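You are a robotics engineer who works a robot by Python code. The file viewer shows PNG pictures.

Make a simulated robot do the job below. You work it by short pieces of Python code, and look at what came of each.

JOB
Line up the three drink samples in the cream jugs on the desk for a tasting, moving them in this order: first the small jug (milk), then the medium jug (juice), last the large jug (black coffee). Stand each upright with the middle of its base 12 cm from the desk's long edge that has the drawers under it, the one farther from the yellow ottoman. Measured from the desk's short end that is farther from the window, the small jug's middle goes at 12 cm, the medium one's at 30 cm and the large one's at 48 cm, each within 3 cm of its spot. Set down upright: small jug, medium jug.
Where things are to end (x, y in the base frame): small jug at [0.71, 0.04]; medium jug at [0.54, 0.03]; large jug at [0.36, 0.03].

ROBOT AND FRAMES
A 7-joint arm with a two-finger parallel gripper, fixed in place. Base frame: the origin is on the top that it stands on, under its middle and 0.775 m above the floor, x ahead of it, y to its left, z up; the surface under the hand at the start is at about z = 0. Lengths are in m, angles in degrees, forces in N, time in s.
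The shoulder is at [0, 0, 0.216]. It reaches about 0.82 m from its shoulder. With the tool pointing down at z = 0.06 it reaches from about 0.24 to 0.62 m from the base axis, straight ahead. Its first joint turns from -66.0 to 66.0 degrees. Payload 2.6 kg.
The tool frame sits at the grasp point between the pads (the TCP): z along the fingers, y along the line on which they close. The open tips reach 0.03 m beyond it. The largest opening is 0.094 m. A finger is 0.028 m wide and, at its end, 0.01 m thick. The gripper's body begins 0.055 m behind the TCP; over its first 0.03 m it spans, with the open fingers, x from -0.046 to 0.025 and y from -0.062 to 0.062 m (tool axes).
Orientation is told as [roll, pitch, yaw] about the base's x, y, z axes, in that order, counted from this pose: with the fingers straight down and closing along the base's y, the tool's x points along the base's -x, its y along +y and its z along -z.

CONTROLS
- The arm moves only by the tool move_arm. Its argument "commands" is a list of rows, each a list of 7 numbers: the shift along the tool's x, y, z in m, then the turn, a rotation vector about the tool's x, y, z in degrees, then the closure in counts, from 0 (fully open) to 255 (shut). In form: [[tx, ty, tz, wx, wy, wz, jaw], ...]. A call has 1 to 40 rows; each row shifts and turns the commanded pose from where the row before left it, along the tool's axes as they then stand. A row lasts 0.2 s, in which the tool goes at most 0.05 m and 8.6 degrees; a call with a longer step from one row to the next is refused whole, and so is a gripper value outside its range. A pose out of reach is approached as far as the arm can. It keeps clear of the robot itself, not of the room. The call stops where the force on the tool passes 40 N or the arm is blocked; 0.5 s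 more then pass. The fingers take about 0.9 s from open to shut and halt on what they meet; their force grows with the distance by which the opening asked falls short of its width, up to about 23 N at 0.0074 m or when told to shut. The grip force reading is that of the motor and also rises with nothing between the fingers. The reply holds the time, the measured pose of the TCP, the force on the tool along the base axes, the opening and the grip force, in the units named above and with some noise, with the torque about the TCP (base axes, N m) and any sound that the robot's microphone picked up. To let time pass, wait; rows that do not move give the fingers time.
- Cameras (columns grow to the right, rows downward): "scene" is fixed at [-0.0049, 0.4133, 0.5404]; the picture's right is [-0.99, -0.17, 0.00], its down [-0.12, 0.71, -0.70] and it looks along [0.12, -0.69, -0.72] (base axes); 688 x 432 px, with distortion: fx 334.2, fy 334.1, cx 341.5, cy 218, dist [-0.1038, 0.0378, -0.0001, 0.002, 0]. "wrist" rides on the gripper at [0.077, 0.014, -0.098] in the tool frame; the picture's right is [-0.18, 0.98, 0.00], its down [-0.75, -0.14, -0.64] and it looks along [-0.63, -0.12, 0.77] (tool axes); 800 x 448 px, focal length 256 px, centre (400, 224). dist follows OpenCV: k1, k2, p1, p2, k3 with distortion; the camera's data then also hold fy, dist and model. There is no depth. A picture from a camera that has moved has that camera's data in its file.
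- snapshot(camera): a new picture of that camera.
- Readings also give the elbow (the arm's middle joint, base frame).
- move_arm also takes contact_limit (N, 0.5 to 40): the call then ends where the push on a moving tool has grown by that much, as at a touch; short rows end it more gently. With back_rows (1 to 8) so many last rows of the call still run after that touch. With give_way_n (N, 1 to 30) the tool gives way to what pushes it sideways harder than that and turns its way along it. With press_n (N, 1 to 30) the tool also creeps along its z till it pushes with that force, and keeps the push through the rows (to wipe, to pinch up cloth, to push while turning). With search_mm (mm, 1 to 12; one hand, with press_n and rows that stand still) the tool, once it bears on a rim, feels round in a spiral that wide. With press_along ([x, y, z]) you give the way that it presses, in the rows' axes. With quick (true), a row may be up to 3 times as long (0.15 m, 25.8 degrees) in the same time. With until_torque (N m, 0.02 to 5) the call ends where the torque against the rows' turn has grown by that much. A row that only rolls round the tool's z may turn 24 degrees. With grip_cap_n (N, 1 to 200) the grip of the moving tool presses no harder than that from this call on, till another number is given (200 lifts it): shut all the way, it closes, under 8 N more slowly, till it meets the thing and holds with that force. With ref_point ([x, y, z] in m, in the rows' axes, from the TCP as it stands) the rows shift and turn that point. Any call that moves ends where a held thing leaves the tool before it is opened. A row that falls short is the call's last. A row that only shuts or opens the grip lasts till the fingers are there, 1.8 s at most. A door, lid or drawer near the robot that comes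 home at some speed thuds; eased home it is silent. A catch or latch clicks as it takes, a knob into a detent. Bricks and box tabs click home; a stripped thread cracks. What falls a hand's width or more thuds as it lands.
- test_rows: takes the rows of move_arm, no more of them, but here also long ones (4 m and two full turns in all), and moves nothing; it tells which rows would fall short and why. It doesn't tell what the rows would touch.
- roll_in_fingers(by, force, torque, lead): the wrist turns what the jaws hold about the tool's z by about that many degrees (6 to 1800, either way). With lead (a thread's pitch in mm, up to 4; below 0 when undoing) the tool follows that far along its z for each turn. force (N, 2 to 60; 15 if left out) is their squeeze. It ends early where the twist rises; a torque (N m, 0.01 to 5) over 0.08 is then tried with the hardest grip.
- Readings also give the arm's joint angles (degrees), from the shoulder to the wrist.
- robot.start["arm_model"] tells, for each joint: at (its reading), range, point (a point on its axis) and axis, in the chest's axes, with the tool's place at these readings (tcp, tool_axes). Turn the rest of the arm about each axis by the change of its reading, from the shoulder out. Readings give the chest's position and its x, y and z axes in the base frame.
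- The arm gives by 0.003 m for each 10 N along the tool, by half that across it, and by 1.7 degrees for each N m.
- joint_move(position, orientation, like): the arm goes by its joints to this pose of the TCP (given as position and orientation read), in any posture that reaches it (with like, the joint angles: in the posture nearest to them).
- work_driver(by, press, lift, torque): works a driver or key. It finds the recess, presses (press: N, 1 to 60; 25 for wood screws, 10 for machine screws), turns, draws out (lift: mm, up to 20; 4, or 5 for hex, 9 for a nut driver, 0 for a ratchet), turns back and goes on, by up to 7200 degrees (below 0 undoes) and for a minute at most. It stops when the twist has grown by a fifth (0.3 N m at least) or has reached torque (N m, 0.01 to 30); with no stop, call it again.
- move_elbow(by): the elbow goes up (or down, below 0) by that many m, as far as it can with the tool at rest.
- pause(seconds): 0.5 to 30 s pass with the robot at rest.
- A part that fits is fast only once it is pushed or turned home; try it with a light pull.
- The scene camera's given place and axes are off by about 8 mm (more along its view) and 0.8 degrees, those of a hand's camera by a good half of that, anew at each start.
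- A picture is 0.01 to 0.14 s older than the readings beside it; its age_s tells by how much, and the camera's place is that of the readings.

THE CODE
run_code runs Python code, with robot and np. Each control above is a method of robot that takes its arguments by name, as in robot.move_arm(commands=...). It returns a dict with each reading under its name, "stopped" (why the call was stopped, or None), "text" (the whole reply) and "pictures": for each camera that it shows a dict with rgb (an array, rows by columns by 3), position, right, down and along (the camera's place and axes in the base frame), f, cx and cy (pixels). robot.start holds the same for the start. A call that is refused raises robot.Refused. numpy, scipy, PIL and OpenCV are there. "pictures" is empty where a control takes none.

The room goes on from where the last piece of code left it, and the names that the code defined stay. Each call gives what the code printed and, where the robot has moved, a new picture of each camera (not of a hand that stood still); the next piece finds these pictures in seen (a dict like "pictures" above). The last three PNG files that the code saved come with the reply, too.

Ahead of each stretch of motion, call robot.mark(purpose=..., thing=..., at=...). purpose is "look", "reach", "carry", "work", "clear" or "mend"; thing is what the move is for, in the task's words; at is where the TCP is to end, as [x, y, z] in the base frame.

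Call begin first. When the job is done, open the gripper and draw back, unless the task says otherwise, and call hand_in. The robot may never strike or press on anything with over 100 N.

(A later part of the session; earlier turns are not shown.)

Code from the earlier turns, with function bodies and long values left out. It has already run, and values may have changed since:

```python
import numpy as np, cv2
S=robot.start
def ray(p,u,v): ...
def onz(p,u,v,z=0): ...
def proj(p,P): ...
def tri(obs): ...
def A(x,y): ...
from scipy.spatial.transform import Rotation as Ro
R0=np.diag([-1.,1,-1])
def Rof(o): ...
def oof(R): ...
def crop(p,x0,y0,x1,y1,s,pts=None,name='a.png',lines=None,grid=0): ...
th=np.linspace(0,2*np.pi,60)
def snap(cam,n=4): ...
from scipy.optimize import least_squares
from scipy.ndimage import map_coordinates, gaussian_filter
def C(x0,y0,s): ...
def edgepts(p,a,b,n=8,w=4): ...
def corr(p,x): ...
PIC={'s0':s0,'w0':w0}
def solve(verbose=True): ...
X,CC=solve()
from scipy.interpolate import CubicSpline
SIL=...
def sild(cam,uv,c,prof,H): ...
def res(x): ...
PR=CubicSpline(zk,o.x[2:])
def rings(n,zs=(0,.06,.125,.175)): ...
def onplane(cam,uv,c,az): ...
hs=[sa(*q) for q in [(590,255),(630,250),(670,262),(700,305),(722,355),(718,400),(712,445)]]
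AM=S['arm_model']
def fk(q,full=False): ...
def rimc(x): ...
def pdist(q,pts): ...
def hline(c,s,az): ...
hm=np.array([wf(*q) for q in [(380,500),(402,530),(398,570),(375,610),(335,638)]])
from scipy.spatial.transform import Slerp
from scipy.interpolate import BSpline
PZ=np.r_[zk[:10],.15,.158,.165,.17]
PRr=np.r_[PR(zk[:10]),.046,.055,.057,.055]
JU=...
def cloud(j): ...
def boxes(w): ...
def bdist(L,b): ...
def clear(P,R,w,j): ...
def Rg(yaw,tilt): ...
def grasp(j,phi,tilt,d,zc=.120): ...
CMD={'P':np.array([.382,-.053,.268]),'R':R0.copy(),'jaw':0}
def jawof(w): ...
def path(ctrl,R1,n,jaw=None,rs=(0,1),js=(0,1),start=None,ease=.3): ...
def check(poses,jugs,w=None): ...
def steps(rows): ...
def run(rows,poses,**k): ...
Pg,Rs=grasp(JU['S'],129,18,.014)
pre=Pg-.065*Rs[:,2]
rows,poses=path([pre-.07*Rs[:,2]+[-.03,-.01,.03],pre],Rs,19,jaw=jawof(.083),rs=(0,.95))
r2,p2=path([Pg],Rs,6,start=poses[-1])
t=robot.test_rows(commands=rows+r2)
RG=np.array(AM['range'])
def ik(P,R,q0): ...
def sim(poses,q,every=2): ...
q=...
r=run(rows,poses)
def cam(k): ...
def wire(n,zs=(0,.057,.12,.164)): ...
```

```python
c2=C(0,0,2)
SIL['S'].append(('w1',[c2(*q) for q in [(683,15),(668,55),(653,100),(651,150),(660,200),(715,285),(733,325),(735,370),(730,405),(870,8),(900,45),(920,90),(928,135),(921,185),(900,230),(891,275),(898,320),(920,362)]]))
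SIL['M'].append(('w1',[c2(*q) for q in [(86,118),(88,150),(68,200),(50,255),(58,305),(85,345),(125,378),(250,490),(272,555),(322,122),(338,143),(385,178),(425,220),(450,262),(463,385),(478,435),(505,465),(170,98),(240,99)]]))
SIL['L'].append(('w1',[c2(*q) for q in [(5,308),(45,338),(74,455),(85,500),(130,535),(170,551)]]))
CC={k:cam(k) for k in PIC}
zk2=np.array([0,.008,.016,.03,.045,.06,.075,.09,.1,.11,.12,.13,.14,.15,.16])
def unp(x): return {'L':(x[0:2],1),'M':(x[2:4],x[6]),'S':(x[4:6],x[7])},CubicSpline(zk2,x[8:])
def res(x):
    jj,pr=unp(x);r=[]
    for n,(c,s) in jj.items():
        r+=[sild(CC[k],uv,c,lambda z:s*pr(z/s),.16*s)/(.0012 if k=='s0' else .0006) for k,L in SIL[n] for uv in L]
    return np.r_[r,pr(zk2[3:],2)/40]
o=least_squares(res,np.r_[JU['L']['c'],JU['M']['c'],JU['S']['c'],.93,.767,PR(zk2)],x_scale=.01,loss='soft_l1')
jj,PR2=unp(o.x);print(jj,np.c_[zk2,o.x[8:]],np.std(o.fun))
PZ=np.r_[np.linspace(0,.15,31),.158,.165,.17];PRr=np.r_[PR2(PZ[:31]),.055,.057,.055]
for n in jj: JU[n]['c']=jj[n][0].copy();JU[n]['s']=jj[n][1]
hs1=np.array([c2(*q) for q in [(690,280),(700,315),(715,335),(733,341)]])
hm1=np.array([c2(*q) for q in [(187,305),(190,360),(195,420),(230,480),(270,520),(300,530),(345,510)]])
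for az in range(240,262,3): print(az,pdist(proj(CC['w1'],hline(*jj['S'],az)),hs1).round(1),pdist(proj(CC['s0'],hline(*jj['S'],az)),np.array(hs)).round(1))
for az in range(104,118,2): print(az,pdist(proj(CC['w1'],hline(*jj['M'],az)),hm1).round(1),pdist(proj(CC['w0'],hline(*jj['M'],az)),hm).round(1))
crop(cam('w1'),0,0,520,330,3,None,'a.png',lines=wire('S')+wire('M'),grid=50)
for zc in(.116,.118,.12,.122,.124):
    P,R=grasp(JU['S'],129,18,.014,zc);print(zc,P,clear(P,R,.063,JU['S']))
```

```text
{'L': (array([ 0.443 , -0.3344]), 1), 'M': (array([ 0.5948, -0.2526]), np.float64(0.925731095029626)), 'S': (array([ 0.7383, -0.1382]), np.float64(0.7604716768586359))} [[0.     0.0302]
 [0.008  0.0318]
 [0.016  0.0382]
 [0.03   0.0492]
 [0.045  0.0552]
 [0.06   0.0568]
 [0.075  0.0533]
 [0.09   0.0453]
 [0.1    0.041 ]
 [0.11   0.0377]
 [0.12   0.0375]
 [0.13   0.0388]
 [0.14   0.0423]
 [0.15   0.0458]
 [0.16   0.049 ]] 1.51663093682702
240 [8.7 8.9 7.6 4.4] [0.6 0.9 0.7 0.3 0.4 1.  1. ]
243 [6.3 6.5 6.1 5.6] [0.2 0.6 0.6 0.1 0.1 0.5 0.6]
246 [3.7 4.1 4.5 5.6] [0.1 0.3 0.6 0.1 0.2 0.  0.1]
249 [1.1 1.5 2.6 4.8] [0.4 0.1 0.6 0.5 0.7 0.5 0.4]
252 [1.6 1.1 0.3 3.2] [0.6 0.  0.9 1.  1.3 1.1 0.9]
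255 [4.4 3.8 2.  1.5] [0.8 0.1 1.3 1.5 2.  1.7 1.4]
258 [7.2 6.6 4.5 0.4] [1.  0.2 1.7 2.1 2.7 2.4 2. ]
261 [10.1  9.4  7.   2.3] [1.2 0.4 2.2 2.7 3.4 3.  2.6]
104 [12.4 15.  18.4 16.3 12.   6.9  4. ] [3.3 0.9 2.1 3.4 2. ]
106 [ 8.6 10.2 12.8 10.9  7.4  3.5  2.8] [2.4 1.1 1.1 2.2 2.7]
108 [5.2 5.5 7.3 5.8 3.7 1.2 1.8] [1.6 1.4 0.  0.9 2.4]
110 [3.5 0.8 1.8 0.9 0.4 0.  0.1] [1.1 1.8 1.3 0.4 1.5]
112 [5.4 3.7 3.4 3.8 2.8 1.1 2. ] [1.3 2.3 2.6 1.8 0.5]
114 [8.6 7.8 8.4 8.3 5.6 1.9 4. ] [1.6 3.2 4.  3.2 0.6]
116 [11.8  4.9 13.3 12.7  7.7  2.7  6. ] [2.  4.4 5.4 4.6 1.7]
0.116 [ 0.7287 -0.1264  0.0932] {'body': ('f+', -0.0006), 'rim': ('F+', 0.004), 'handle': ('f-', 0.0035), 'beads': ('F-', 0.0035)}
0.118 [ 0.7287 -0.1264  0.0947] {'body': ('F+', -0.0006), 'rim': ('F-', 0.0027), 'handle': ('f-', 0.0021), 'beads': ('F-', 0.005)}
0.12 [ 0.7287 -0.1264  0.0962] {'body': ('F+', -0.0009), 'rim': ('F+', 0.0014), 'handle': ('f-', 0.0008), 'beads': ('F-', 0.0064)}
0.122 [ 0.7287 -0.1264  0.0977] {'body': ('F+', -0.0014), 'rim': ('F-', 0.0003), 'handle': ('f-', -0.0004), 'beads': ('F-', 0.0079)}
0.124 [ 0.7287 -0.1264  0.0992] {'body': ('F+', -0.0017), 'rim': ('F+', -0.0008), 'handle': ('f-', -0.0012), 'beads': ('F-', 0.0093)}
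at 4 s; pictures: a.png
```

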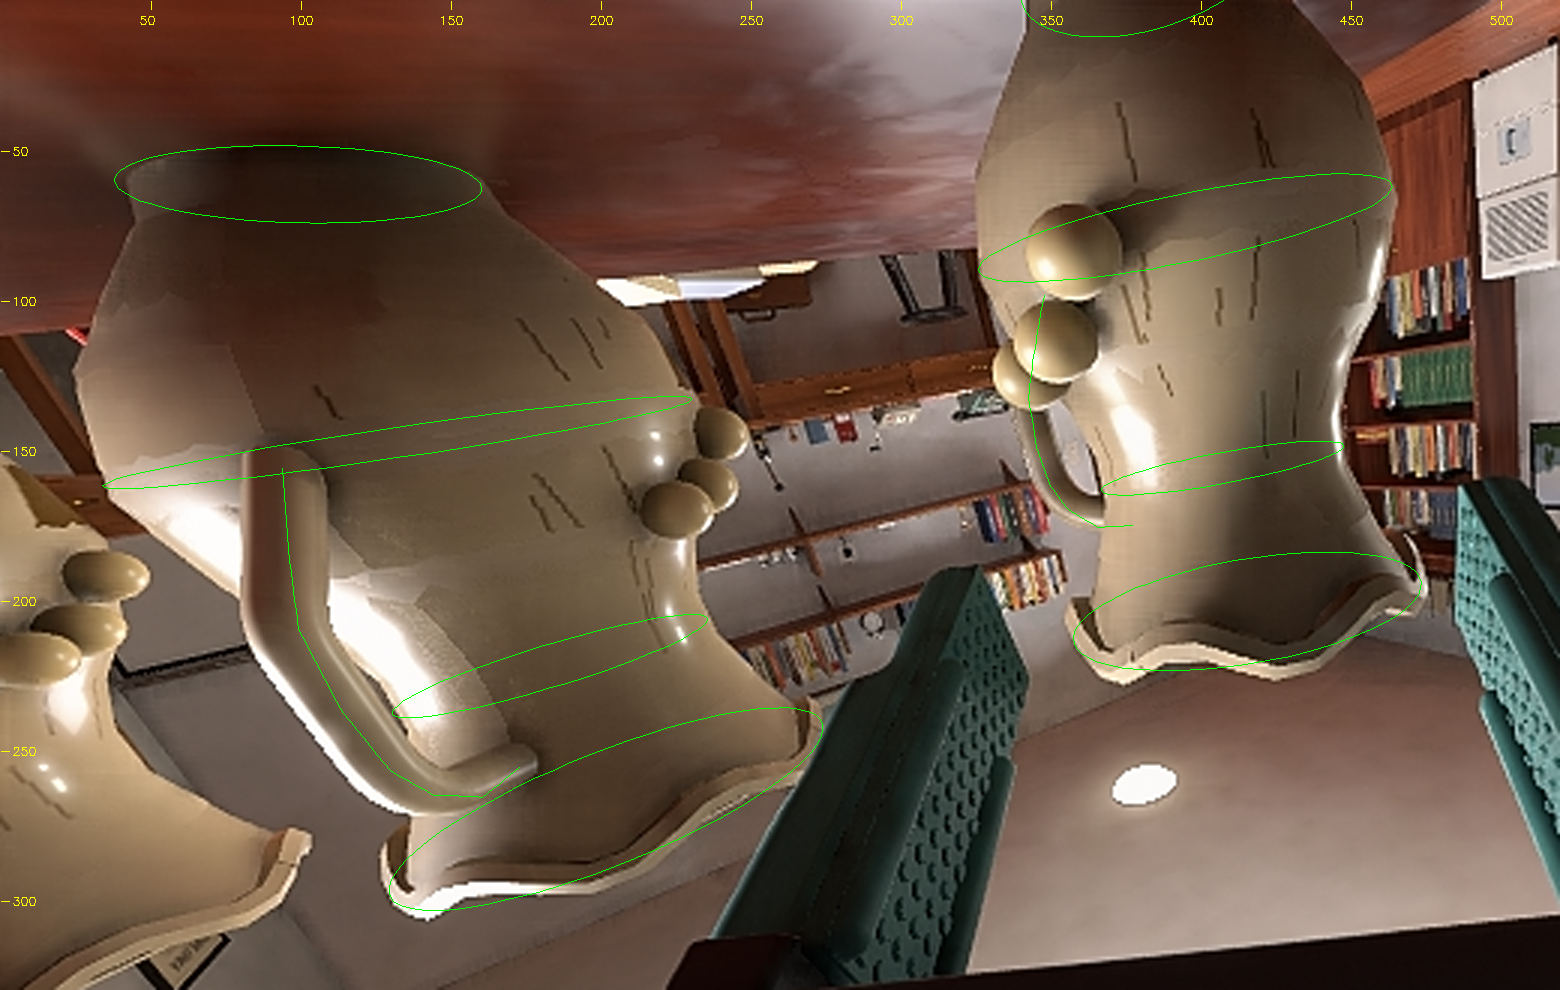

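```python
CMD['P']=np.array(r['position'])
Pg,Rs=grasp(JU['S'],129,18,.015,.118)
rows,poses=path([Pg],Rs,6);steps(rows);check(poses,'S')
r=run(rows,poses)
PIC['w2'],_=snap('wrist')
crop(cam('w2'),200,0,620,340,3,None,'a.png',lines=wire('S'),grid=50)
```

```text
n 6 max step 0.015 0.0
 clearance S (0.0026, 'handle', 'f-', 5)
 cam low 0.016
clock: 5.9
position: [0.7281, -0.1276, 0.0944]
orientation: [-0.3, -71.9, -50.7]
wrist_force: [0.1, 0.2, -0.1]
torque: [0.02, 0.03, -0.01]
width: 0.0821
grip_force: 0.0
joint angles: [-11.9, 82.9, -38.7, 32.3, -54.4, 46.8, 84.4]
elbow: [0.3081, 0.046, 0.2331]
joints allow a turn about the tool's z of: [90.0, -260.0]
chest position: [-0.0009, -0.0002, 0.2151]
chest axes: [[1.0, 0.0, 0.0], [0.0, 1.0, 0.0], [0.0, 0.0, 1.0]]
err [-0.0012 -0.0005  0.    ] [0.0189 0.1352 0.0148]
at 6 s; pictures: scene, wrist, a.png
```

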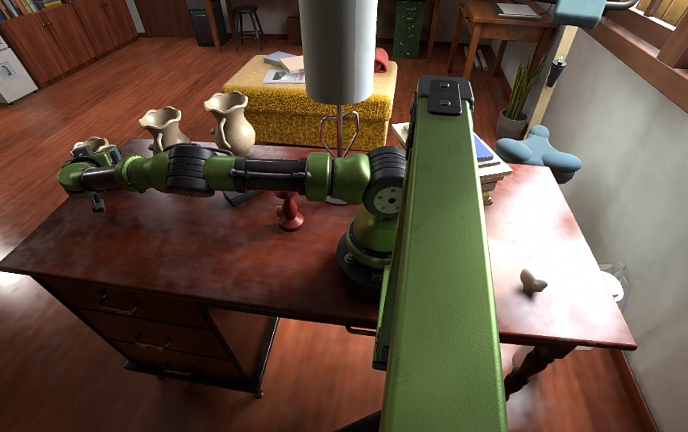

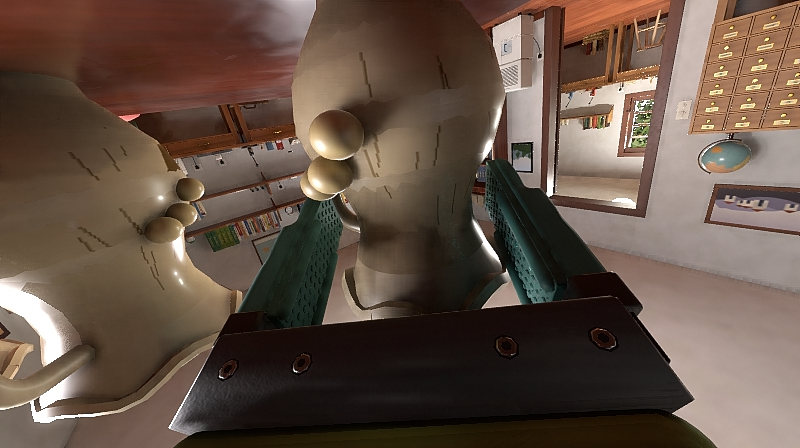

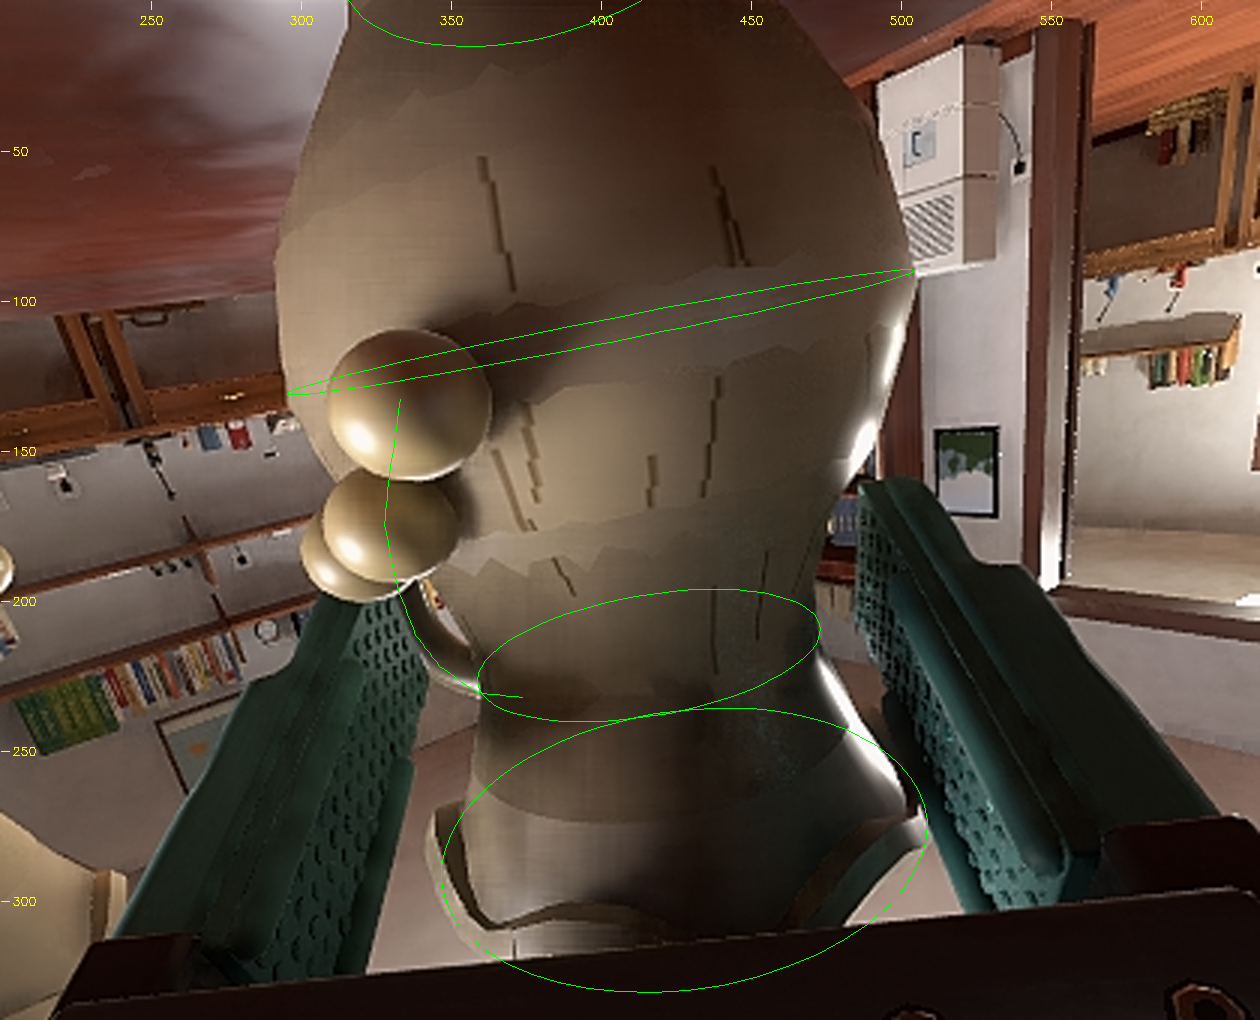

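```python
def grip(js,**k):
    r=robot.move_arm(commands=[[0,0,0,0,0,0,j] for j in js],**k);CMD['jaw']=js[-1];print(r['text']);return r
r=grip([255])
PIC['w3'],_=snap('wrist')
crop(cam('w3'),200,0,620,340,3,None,'a.png',lines=wire('S'),grid=50)
```

```text
clock: 7.4
position: [0.7283, -0.128, 0.0939]
orientation: [0.0, -71.8, -50.9]
wrist_force: [-1.5, -0.7, 0.0]
mean force: [0.06, 0.46, 0.12]
torque: [0.0, 0.03, 0.02]
width: 0.062
grip_force: 22.9
joint angles: [-11.8, 82.9, -38.7, 32.2, -54.4, 46.6, 84.4]
elbow: [0.3077, 0.0442, 0.2331]
joints allow a turn about the tool's z of: [90.0, -260.0]
chest position: [-0.0009, -0.0002, 0.2151]
chest axes: [[1.0, 0.0, 0.0], [0.0, 1.0, 0.0], [0.0, 0.0, 1.0]]
at 7 s; pictures: scene, wrist, a.png
```

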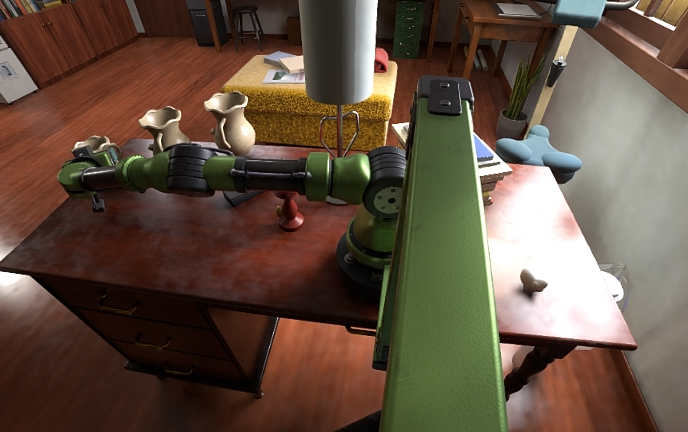

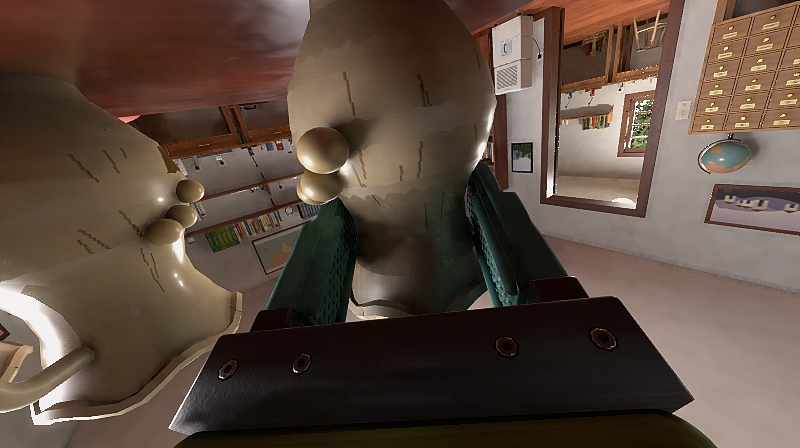

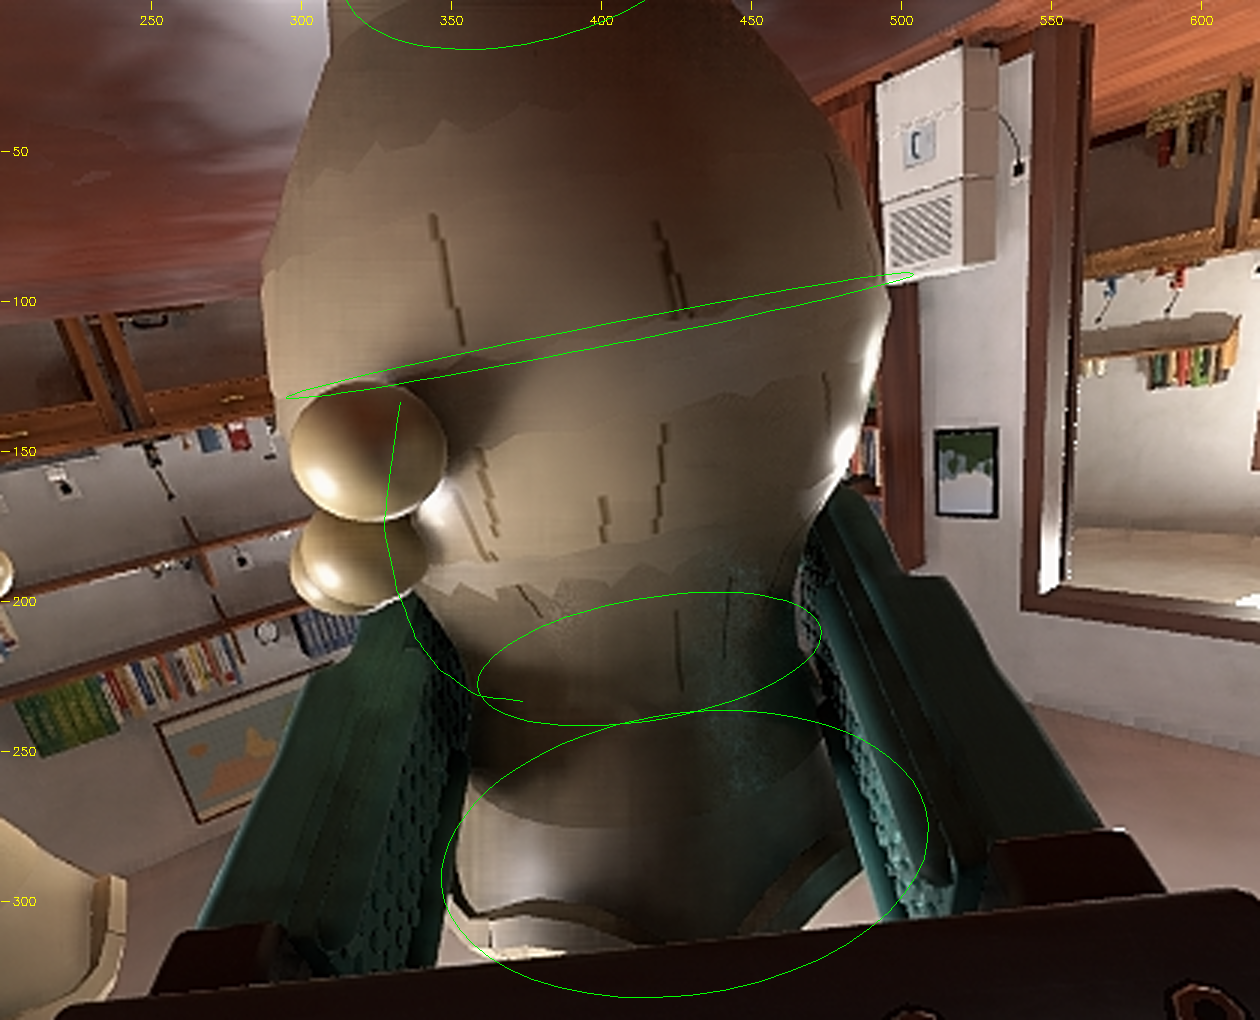

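```python
c3=C(200,0,3)
def onjug(cm,uv,j,off=0):
    o,d=ray(cm,*uv);t=np.linspace(.02,.4,4000);Q=o+t[:,None]*d
    f=np.hypot(*(Q[:,:2]-j['c']).T)-j['s']*np.interp(Q[:,2]/j['s'],PZ,PRr)-off
    return Q[np.argmax(f<0)] if (f<0).any() else Q[f.argmin()]
fa=[(482,158),(513,290),(713,168),(748,265),(717,378),(703,496),(653,456),(650,506),(557,558),(576,594),(716,586),(716,672),(410,405),(534,529),(514,942)]
fb=[(433,215),(462,343),(657,223),(690,316),(665,424),(655,531),(603,497),(602,541),(520,585),(540,616),(678,610),(681,690),(369,451),(494,560),(491,932)]
j=JU['S'];FS=np.array([onjug(cam('w2'),c3(*q),j,.003 if i==12 else 0) for i,q in enumerate(fa)])-np.r_[j['c'],0]
def pnp(cm,F,uv,p0,r0=(0,0,0)):
    o=least_squares(lambda x:(proj(cm,Ro.from_rotvec(x[3:]).apply(F)+x[:3])-uv).ravel(),np.r_[p0,r0],loss='soft_l1',x_scale=.01)
    Rj=Ro.from_rotvec(o.x[3:]);print('base',o.x[:3],'rot',np.degrees(o.x[3:]),'axis',Rj.apply([0,0,1]),'lean',np.degrees(np.arccos(Rj.apply([0,0,1])[2])).round(1),'res',np.abs(o.fun).mean().round(2));return o.x[:3],Rj
uv3=np.array([c3(*q) for q in fb])
pb,Rj=pnp(cam('w3'),FS,uv3,np.r_[j['c'],0])
print('neck in tool',Rs.T@(pb+Rj.apply([0,0,.118*j['s']])-np.array(r['position'])))
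```

```text
base [ 0.7354 -0.1396  0.0011] rot [2.2507 1.6122 3.8937] axis [ 0.0294 -0.0383  0.9988] lean 2.8 res 0.25
neck in tool [-0.0025 -0.0019  0.0179]
at 7 s; pictures: none, as the robot has not moved
```

```python
def inhand(r,pb,Rj):
    P=np.array(r['position']);R=Rof(r['orientation']);return R.T@(pb-P),R.T@Rj.apply([0,0,1])
def level(R,ax):
    a=R@ax;v=np.cross(a,[0,0,1]);return Ro.from_rotvec(v/np.linalg.norm(v)*np.arcsin(np.linalg.norm(v))).as_matrix()@R
TG={'S':np.array([.712,.038]),'M':np.array([.536,.03]),'L':np.array([.357,.026])}
bt,ax=inhand(r,pb,Rj)
Rp=Ro.from_euler('z',8,degrees=True).as_matrix()@level(CMD['R'],ax)
Pp=np.r_[TG['S'],0]-Rp@bt
CMD['P']=np.array(r['position'])
rows,poses=path([CMD['P']+[0,0,.045],Pp+[0,0,.05],Pp+[0,0,.01]],Rp,15,rs=(0.03,.8));steps(rows);check(poses,'M',.062)
print(Pp,oof(Rp));t=robot.test_rows(commands=rows)['text'];print(t)
if 'every row' in t:
    robot.mark(purpose='carry',thing='small jug',at=Pp.round(3).tolist())
    r=run(rows,poses)
    PIC['w4'],_=snap('wrist')
def track(a,b,uv,win=21):
    g=lambda p:(lambda x:np.clip(128+300*(x-gaussian_filter(x,4)),0,255).astype(np.uint8))(np.log(p['rgb'].astype(float).mean(2)+10))
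    q,st,e=cv2.calcOpticalFlowPyrLK(g(PIC[a]),g(PIC[b]),uv.astype(np.float32),None,winSize=(win,win),maxLevel=3);return q
uv4=track('w3','w4',uv3);print((uv4-uv3).round(1).T)
pb,Rj=pnp(cam('w4'),FS,uv4,np.r_[TG['S'],.01])
```

```text
n 15 max step 0.019 1.2
 clearance M (0.0764, 'beads', 'F-', 0)
 cam low 0.019
[0.7002 0.0516 0.092 ] [ -0.2791 -74.5668 -42.7326]
every row is in reach
clock: 10.8
position: [0.7007, 0.0519, 0.1022]
orientation: [0.0, -74.8, -42.7]
wrist_force: [-0.8, -0.1, -3.7]
torque: [0.07, 0.08, -0.02]
width: 0.062
grip_force: 22.0
joint angles: [-34.2, 78.8, -43.9, 46.9, -57.5, 48.8, 94.1]
elbow: [0.2669, 0.156, 0.2562]
joints allow a turn about the tool's z of: [80.0, -270.0]
chest position: [-0.0009, -0.0002, 0.2151]
chest axes: [[1.0, 0.0, -0.0001], [0.0, 1.0, 0.0], [0.0001, 0.0, 1.0]]
err [0.0005 0.0003 0.0002] [-0.104  -0.2213  0.3018]
[[ 0.2  0.1 26.3 31.   0.1  0.1  0.1  0.1  0.   0.1  0.   0.  -2.5  0.
   0. ]
 [ 0.1 -0.1  4.1 -1.3  0.2  0.   0.   0.1 -0.  -0.  -0.1  0.1 -4.1  0.
  -0. ]]
base [0.7131 0.0402 0.0114] rot [ 0.4606 -0.227  12.2501] axis [-0.0031 -0.0084  1.    ] lean 0.5 res 2.51
at 11 s; pictures: scene, wrist
```

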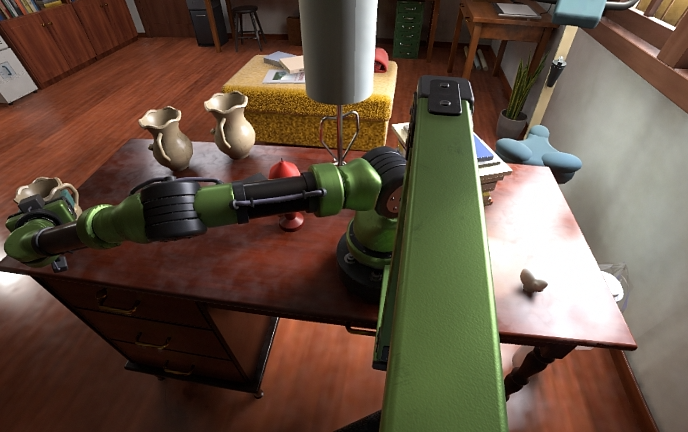

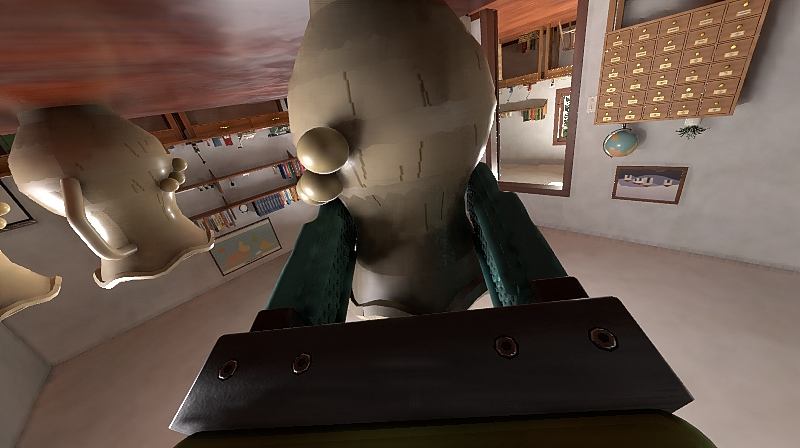

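```python
def lower(ds,lim):
    rows=[[*map(float,CMD['R'].T@[0,0,-d]),0,0,0,255] for d in ds]
    r=robot.move_arm(commands=rows,contact_limit=lim);print(r['text']);CMD['P']=np.array(r['position']);return r
r=lower([.004,.003,.002,.0015,.0015,.001,.001],3.5)
PIC['w5'],_=snap('wrist')
uv5=track('w4','w5',uv3);print((uv5-uv3).round(1).T)
pb,Rj=pnp(cam('w5'),FS,uv5,np.r_[TG['S'],.0])
```

```text
clock: 12.6
position: [0.7013, 0.0515, 0.0929]
orientation: [0.0, -74.8, -42.7]
wrist_force: [-0.1, -0.3, -3.6]
torque: [0.03, 0.09, 0.01]
width: 0.062
grip_force: 22.6
joint angles: [-33.8, 80.2, -43.9, 45.7, -57.4, 49.1, 94.6]
elbow: [0.2682, 0.1558, 0.2467]
joints allow a turn about the tool's z of: [80.0, -270.0]
chest position: [-0.0009, -0.0002, 0.2151]
chest axes: [[1.0, 0.0, -0.0001], [0.0, 1.0, 0.0], [0.0001, 0.0, 1.0]]
stopped in row 6: the force on the tool changed by as much as was asked; the commanded pose now lies on the row's line, as far along as the tool got
[[-0.2 -0.1  0.   0.1  0.   0.  -0.  -0.   0.   0.2 -0.  -0.1 -0.1 -0.1
   0. ]
 [ 0.4  0.5  0.5  0.5  0.5  0.6  0.4  0.5  0.5  0.7  0.2 -0.1  0.6  0.4
   0. ]]
base [0.714  0.0378 0.001 ] rot [ 0.0575  0.1468 11.8378] axis [ 0.0026 -0.0007  1.    ] lean 0.2 res 0.23
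at 13 s; pictures: scene, wrist
```

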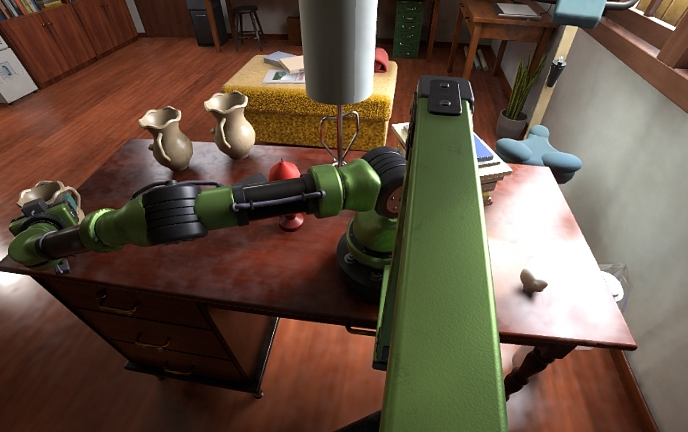

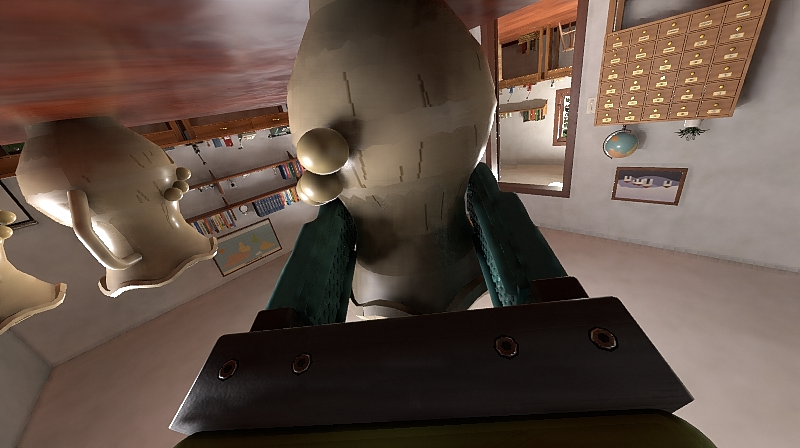

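```python
JU['S'].update(c=pb[:2].copy(),az=262)
for tilt in(17,20,23):
  for phi in(116,122,128):
    P,R=grasp(JU['M'],phi,tilt,.014,.118);print(tilt,phi,clear(P,R,.076,JU['M']))
Pg,Rm=grasp(JU['M'],124,20,.014,.118);pre=Pg-.085*Rm[:,2]
st=dict(CMD,jaw=jawof(.085));z=CMD['R'][:,2]
rows,poses=path([CMD['P']-.10*z,np.array([.545,.04,.155]),pre-.06*Rm[:,2],pre],Rm,20,jaw=0,rs=(.2,.9),js=(.12,.17),start=st)
steps(rows);check(poses,'SML');print(pre,Pg)
print([ (i,min(v[1] for v in clear(p['P'],p['R'],.094*(1-p['jaw']/255),JU['S']).values())) for i,p in enumerate(poses)])
r2,p2=path([Pg],Rm,7,start=poses[-1]);check(p2,'M')
print(robot.test_rows(commands=rows+r2)['text'])
```

```text
17 116 {'body': ('F+', 0.0), 'rim': ('F+', 0.007), 'handle': ('palm', 0.0013), 'beads': ('F+', 0.0059)}
17 122 {'body': ('F-', 0.0003), 'rim': ('F-', 0.007), 'handle': ('palm', 0.0022), 'beads': ('F+', 0.0046)}
17 128 {'body': ('F+', 0.0), 'rim': ('F+', 0.007), 'handle': ('palm', 0.0039), 'beads': ('f+', 0.0055)}
20 116 {'body': ('F+', 0.0), 'rim': ('F+', 0.0052), 'handle': ('palm', 0.0022), 'beads': ('F+', 0.0065)}
20 122 {'body': ('F+', -0.0002), 'rim': ('F-', 0.0053), 'handle': ('palm', 0.0031), 'beads': ('F+', 0.0053)}
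20 128 {'body': ('F+', 0.0), 'rim': ('F+', 0.0052), 'handle': ('palm', 0.0048), 'beads': ('f+', 0.0055)}
23 116 {'body': ('F-', -0.0003), 'rim': ('F-', 0.0035), 'handle': ('palm', 0.0033), 'beads': ('F+', 0.007)}
23 122 {'body': ('F-', -0.0002), 'rim': ('F-', 0.0035), 'handle': ('palm', 0.0042), 'beads': ('F+', 0.0061)}
23 128 {'body': ('F-', -0.0003), 'rim': ('F+', 0.0035), 'handle': ('palm', 0.0059), 'beads': ('f+', 0.0054)}
 n 20 max step 0.026 1.6
 clearance S (0.0036, 'beads', 'F-', 0)
 clearance M (0.0258, 'rim', 'f-', 19)
 clearance L (0.0686, 'rim', 'f-', 19)
 cam low 0.01
[ 0.5418 -0.1739  0.1438] [ 0.5864 -0.2401  0.1147]
[(0, 0.0036), (1, 0.0048), (2, 0.0073), (3, 0.0126), (4, 0.0236), (5, 0.035), (6, 0.044), (7, 0.048), (8, 0.0542), (9, 0.0632), (10, 0.075), (11, 0.0894), (12, 0.1052), (13, 0.1196), (14, 0.1346), (15, 0.1466), (16, 0.1537), (17, 0.1546), (18, 0.154), (19, 0.1537)]
 clearance M (0.0036, 'handle', 'palm', 6)
 cam low 0.04
every row is in reach
at 13 s; pictures: scene, wrist
```

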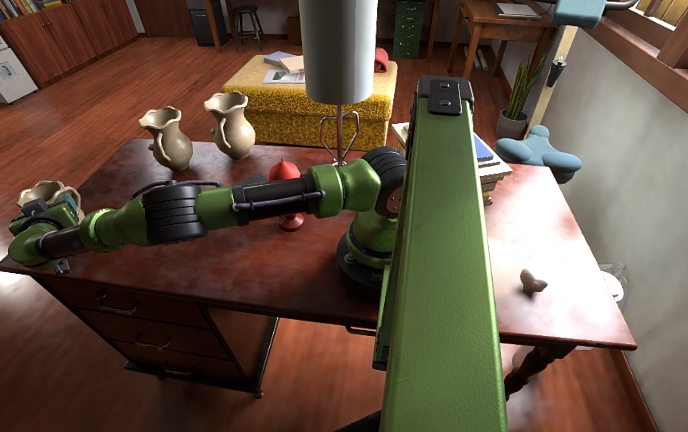

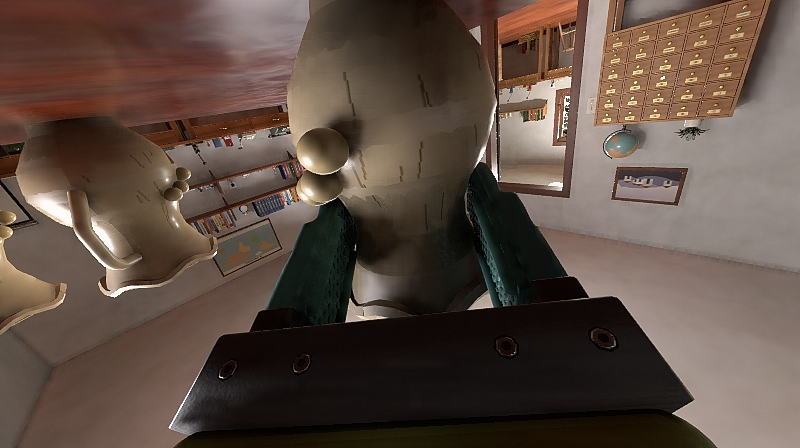

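```python
back=CMD['P']-.075*CMD['R'][:,2]
robot.mark(purpose='clear',thing='small jug',at=back.round(3).tolist())
r=grip([round(jawof(.086))])
rows,poses=path([back],CMD['R'],6,jaw=0,js=(.3,.6));check(poses,'S')
if r['width']>.08: r=run(rows,poses)
PIC['w6'],_=snap('wrist')
crop(cam('w6'),0,0,520,330,3,None,'a.png',lines=wire('S')+wire('M')+wire('L'),grid=50)
```

```text
clock: 13.3
position: [0.7014, 0.0515, 0.0933]
orientation: [0.0, -74.8, -42.8]
wrist_force: [0.7, -0.2, 0.3]
mean force: [-0.1, 0.28, -0.85]
torque: [-0.02, -0.01, 0.01]
width: 0.0859
grip_force: 0.0
joint angles: [-33.8, 80.2, -43.9, 45.6, -57.4, 49.1, 94.6]
elbow: [0.2689, 0.1541, 0.2508]
joints allow a turn about the tool's z of: [80.0, -270.0]
chest position: [-0.0009, -0.0002, 0.2151]
chest axes: [[1.0, 0.0, 0.0], [0.0, 1.0, 0.0], [0.0, 0.0, 1.0]]
 clearance S (0.0047, 'beads', 'F-', 0)
 cam low 0.011
clock: 14.9
position: [0.6484, 0.0996, 0.1133]
orientation: [0.1, -74.8, -43.2]
wrist_force: [-0.2, -0.5, 0.2]
torque: [0.0, 0.01, -0.03]
width: 0.0937
grip_force: 0.0
joint angles: [-46.6, 73.0, -46.5, 62.2, -58.6, 49.4, 100.0]
elbow: [0.2196, 0.2063, 0.2875]
joints allow a turn about the tool's z of: [130.0, -270.0]
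chest position: [-0.0009, -0.0002, 0.2151]
chest axes: [[1.0, 0.0, 0.0], [0.0, 1.0, 0.0], [0.0, 0.0, 1.0]]
err [-0.     -0.0012  0.0004] [-0.0857 -0.2389 -0.1017]
at 15 s; pictures: scene, wrist, a.png
```

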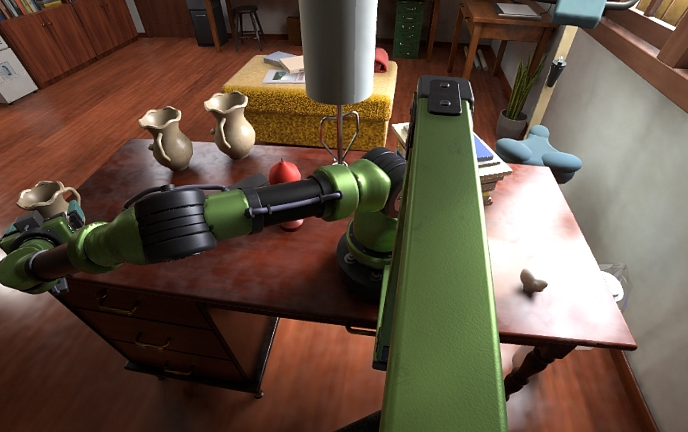

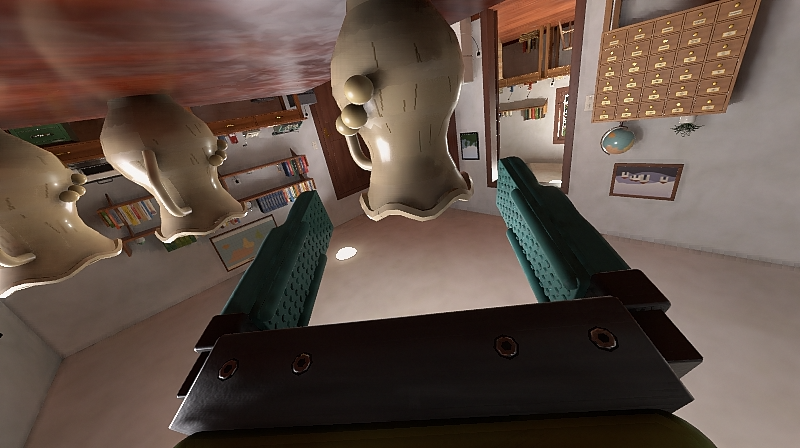

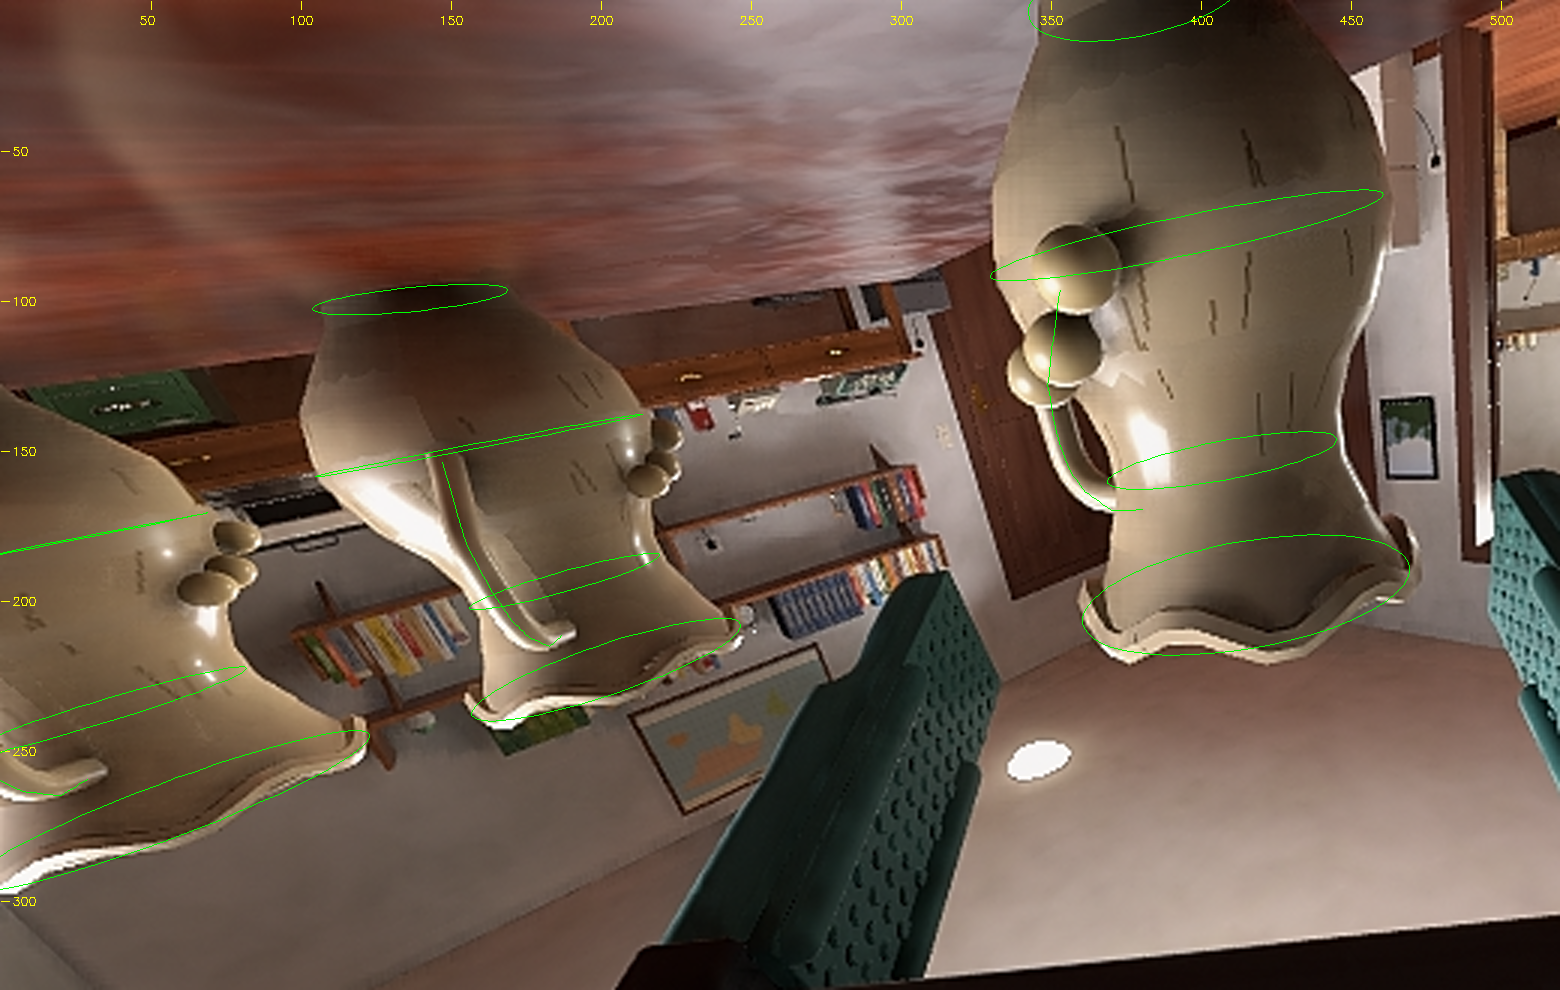

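```python
Pg,Rm=grasp(JU['M'],126,22,.014,.118);pre=Pg-.075*Rm[:,2]
rows,poses=path([np.array([.565,.03,.14]),pre-.065*Rm[:,2]+[.01,0,-.01],pre],Rm,13,jaw=0,rs=(0,.9))
steps(rows);check(poses,'SML')
t=robot.test_rows(commands=rows)['text'];print(t)
if 'every row' in t:
    robot.mark(purpose='reach',thing='medium jug',at=Pg.round(3).tolist())
    r=run(rows,poses)
    PIC['w7'],_=snap('wrist');PIC['s7'],_=snap('scene')
    crop(cam('w7'),0,0,520,330,3,None,'a.png',lines=wire('M')+wire('L'),grid=50)
    crop(cam('s7'),0,60,340,280,4,None,'b.png',lines=wire('S'),grid=20)
```

```text
n 13 max step 0.032 1.7
 clearance S (0.0175, 'rim', 'f+', 2)
 clearance M (0.0183, 'rim', 'f-', 12)
 clearance L (0.062, 'rim', 'F-', 12)
 cam low 0.031
every row is in reach
clock: 17.7
position: [0.5436, -0.1858, 0.1449]
orientation: [-0.2, -68.0, -53.9]
wrist_force: [0.2, -0.3, -0.5]
torque: [0.02, 0.02, -0.02]
width: 0.0937
grip_force: 0.0
joint angles: [-40.4, 63.6, -66.5, 101.0, -66.8, 6.6, 131.1]
elbow: [0.2346, 0.1652, 0.3412]
joints allow a turn about the tool's z of: [180.0, -310.0]
chest position: [-0.0009, -0.0002, 0.2151]
chest axes: [[1.0, 0.0, 0.0], [0.0, 1.0, 0.0], [0.0, 0.0, 1.0]]
err [-0.0016 -0.0015  0.0016] [-0.0441  0.0606 -0.0854]
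at 18 s; pictures: scene, wrist, a.png, b.png
```

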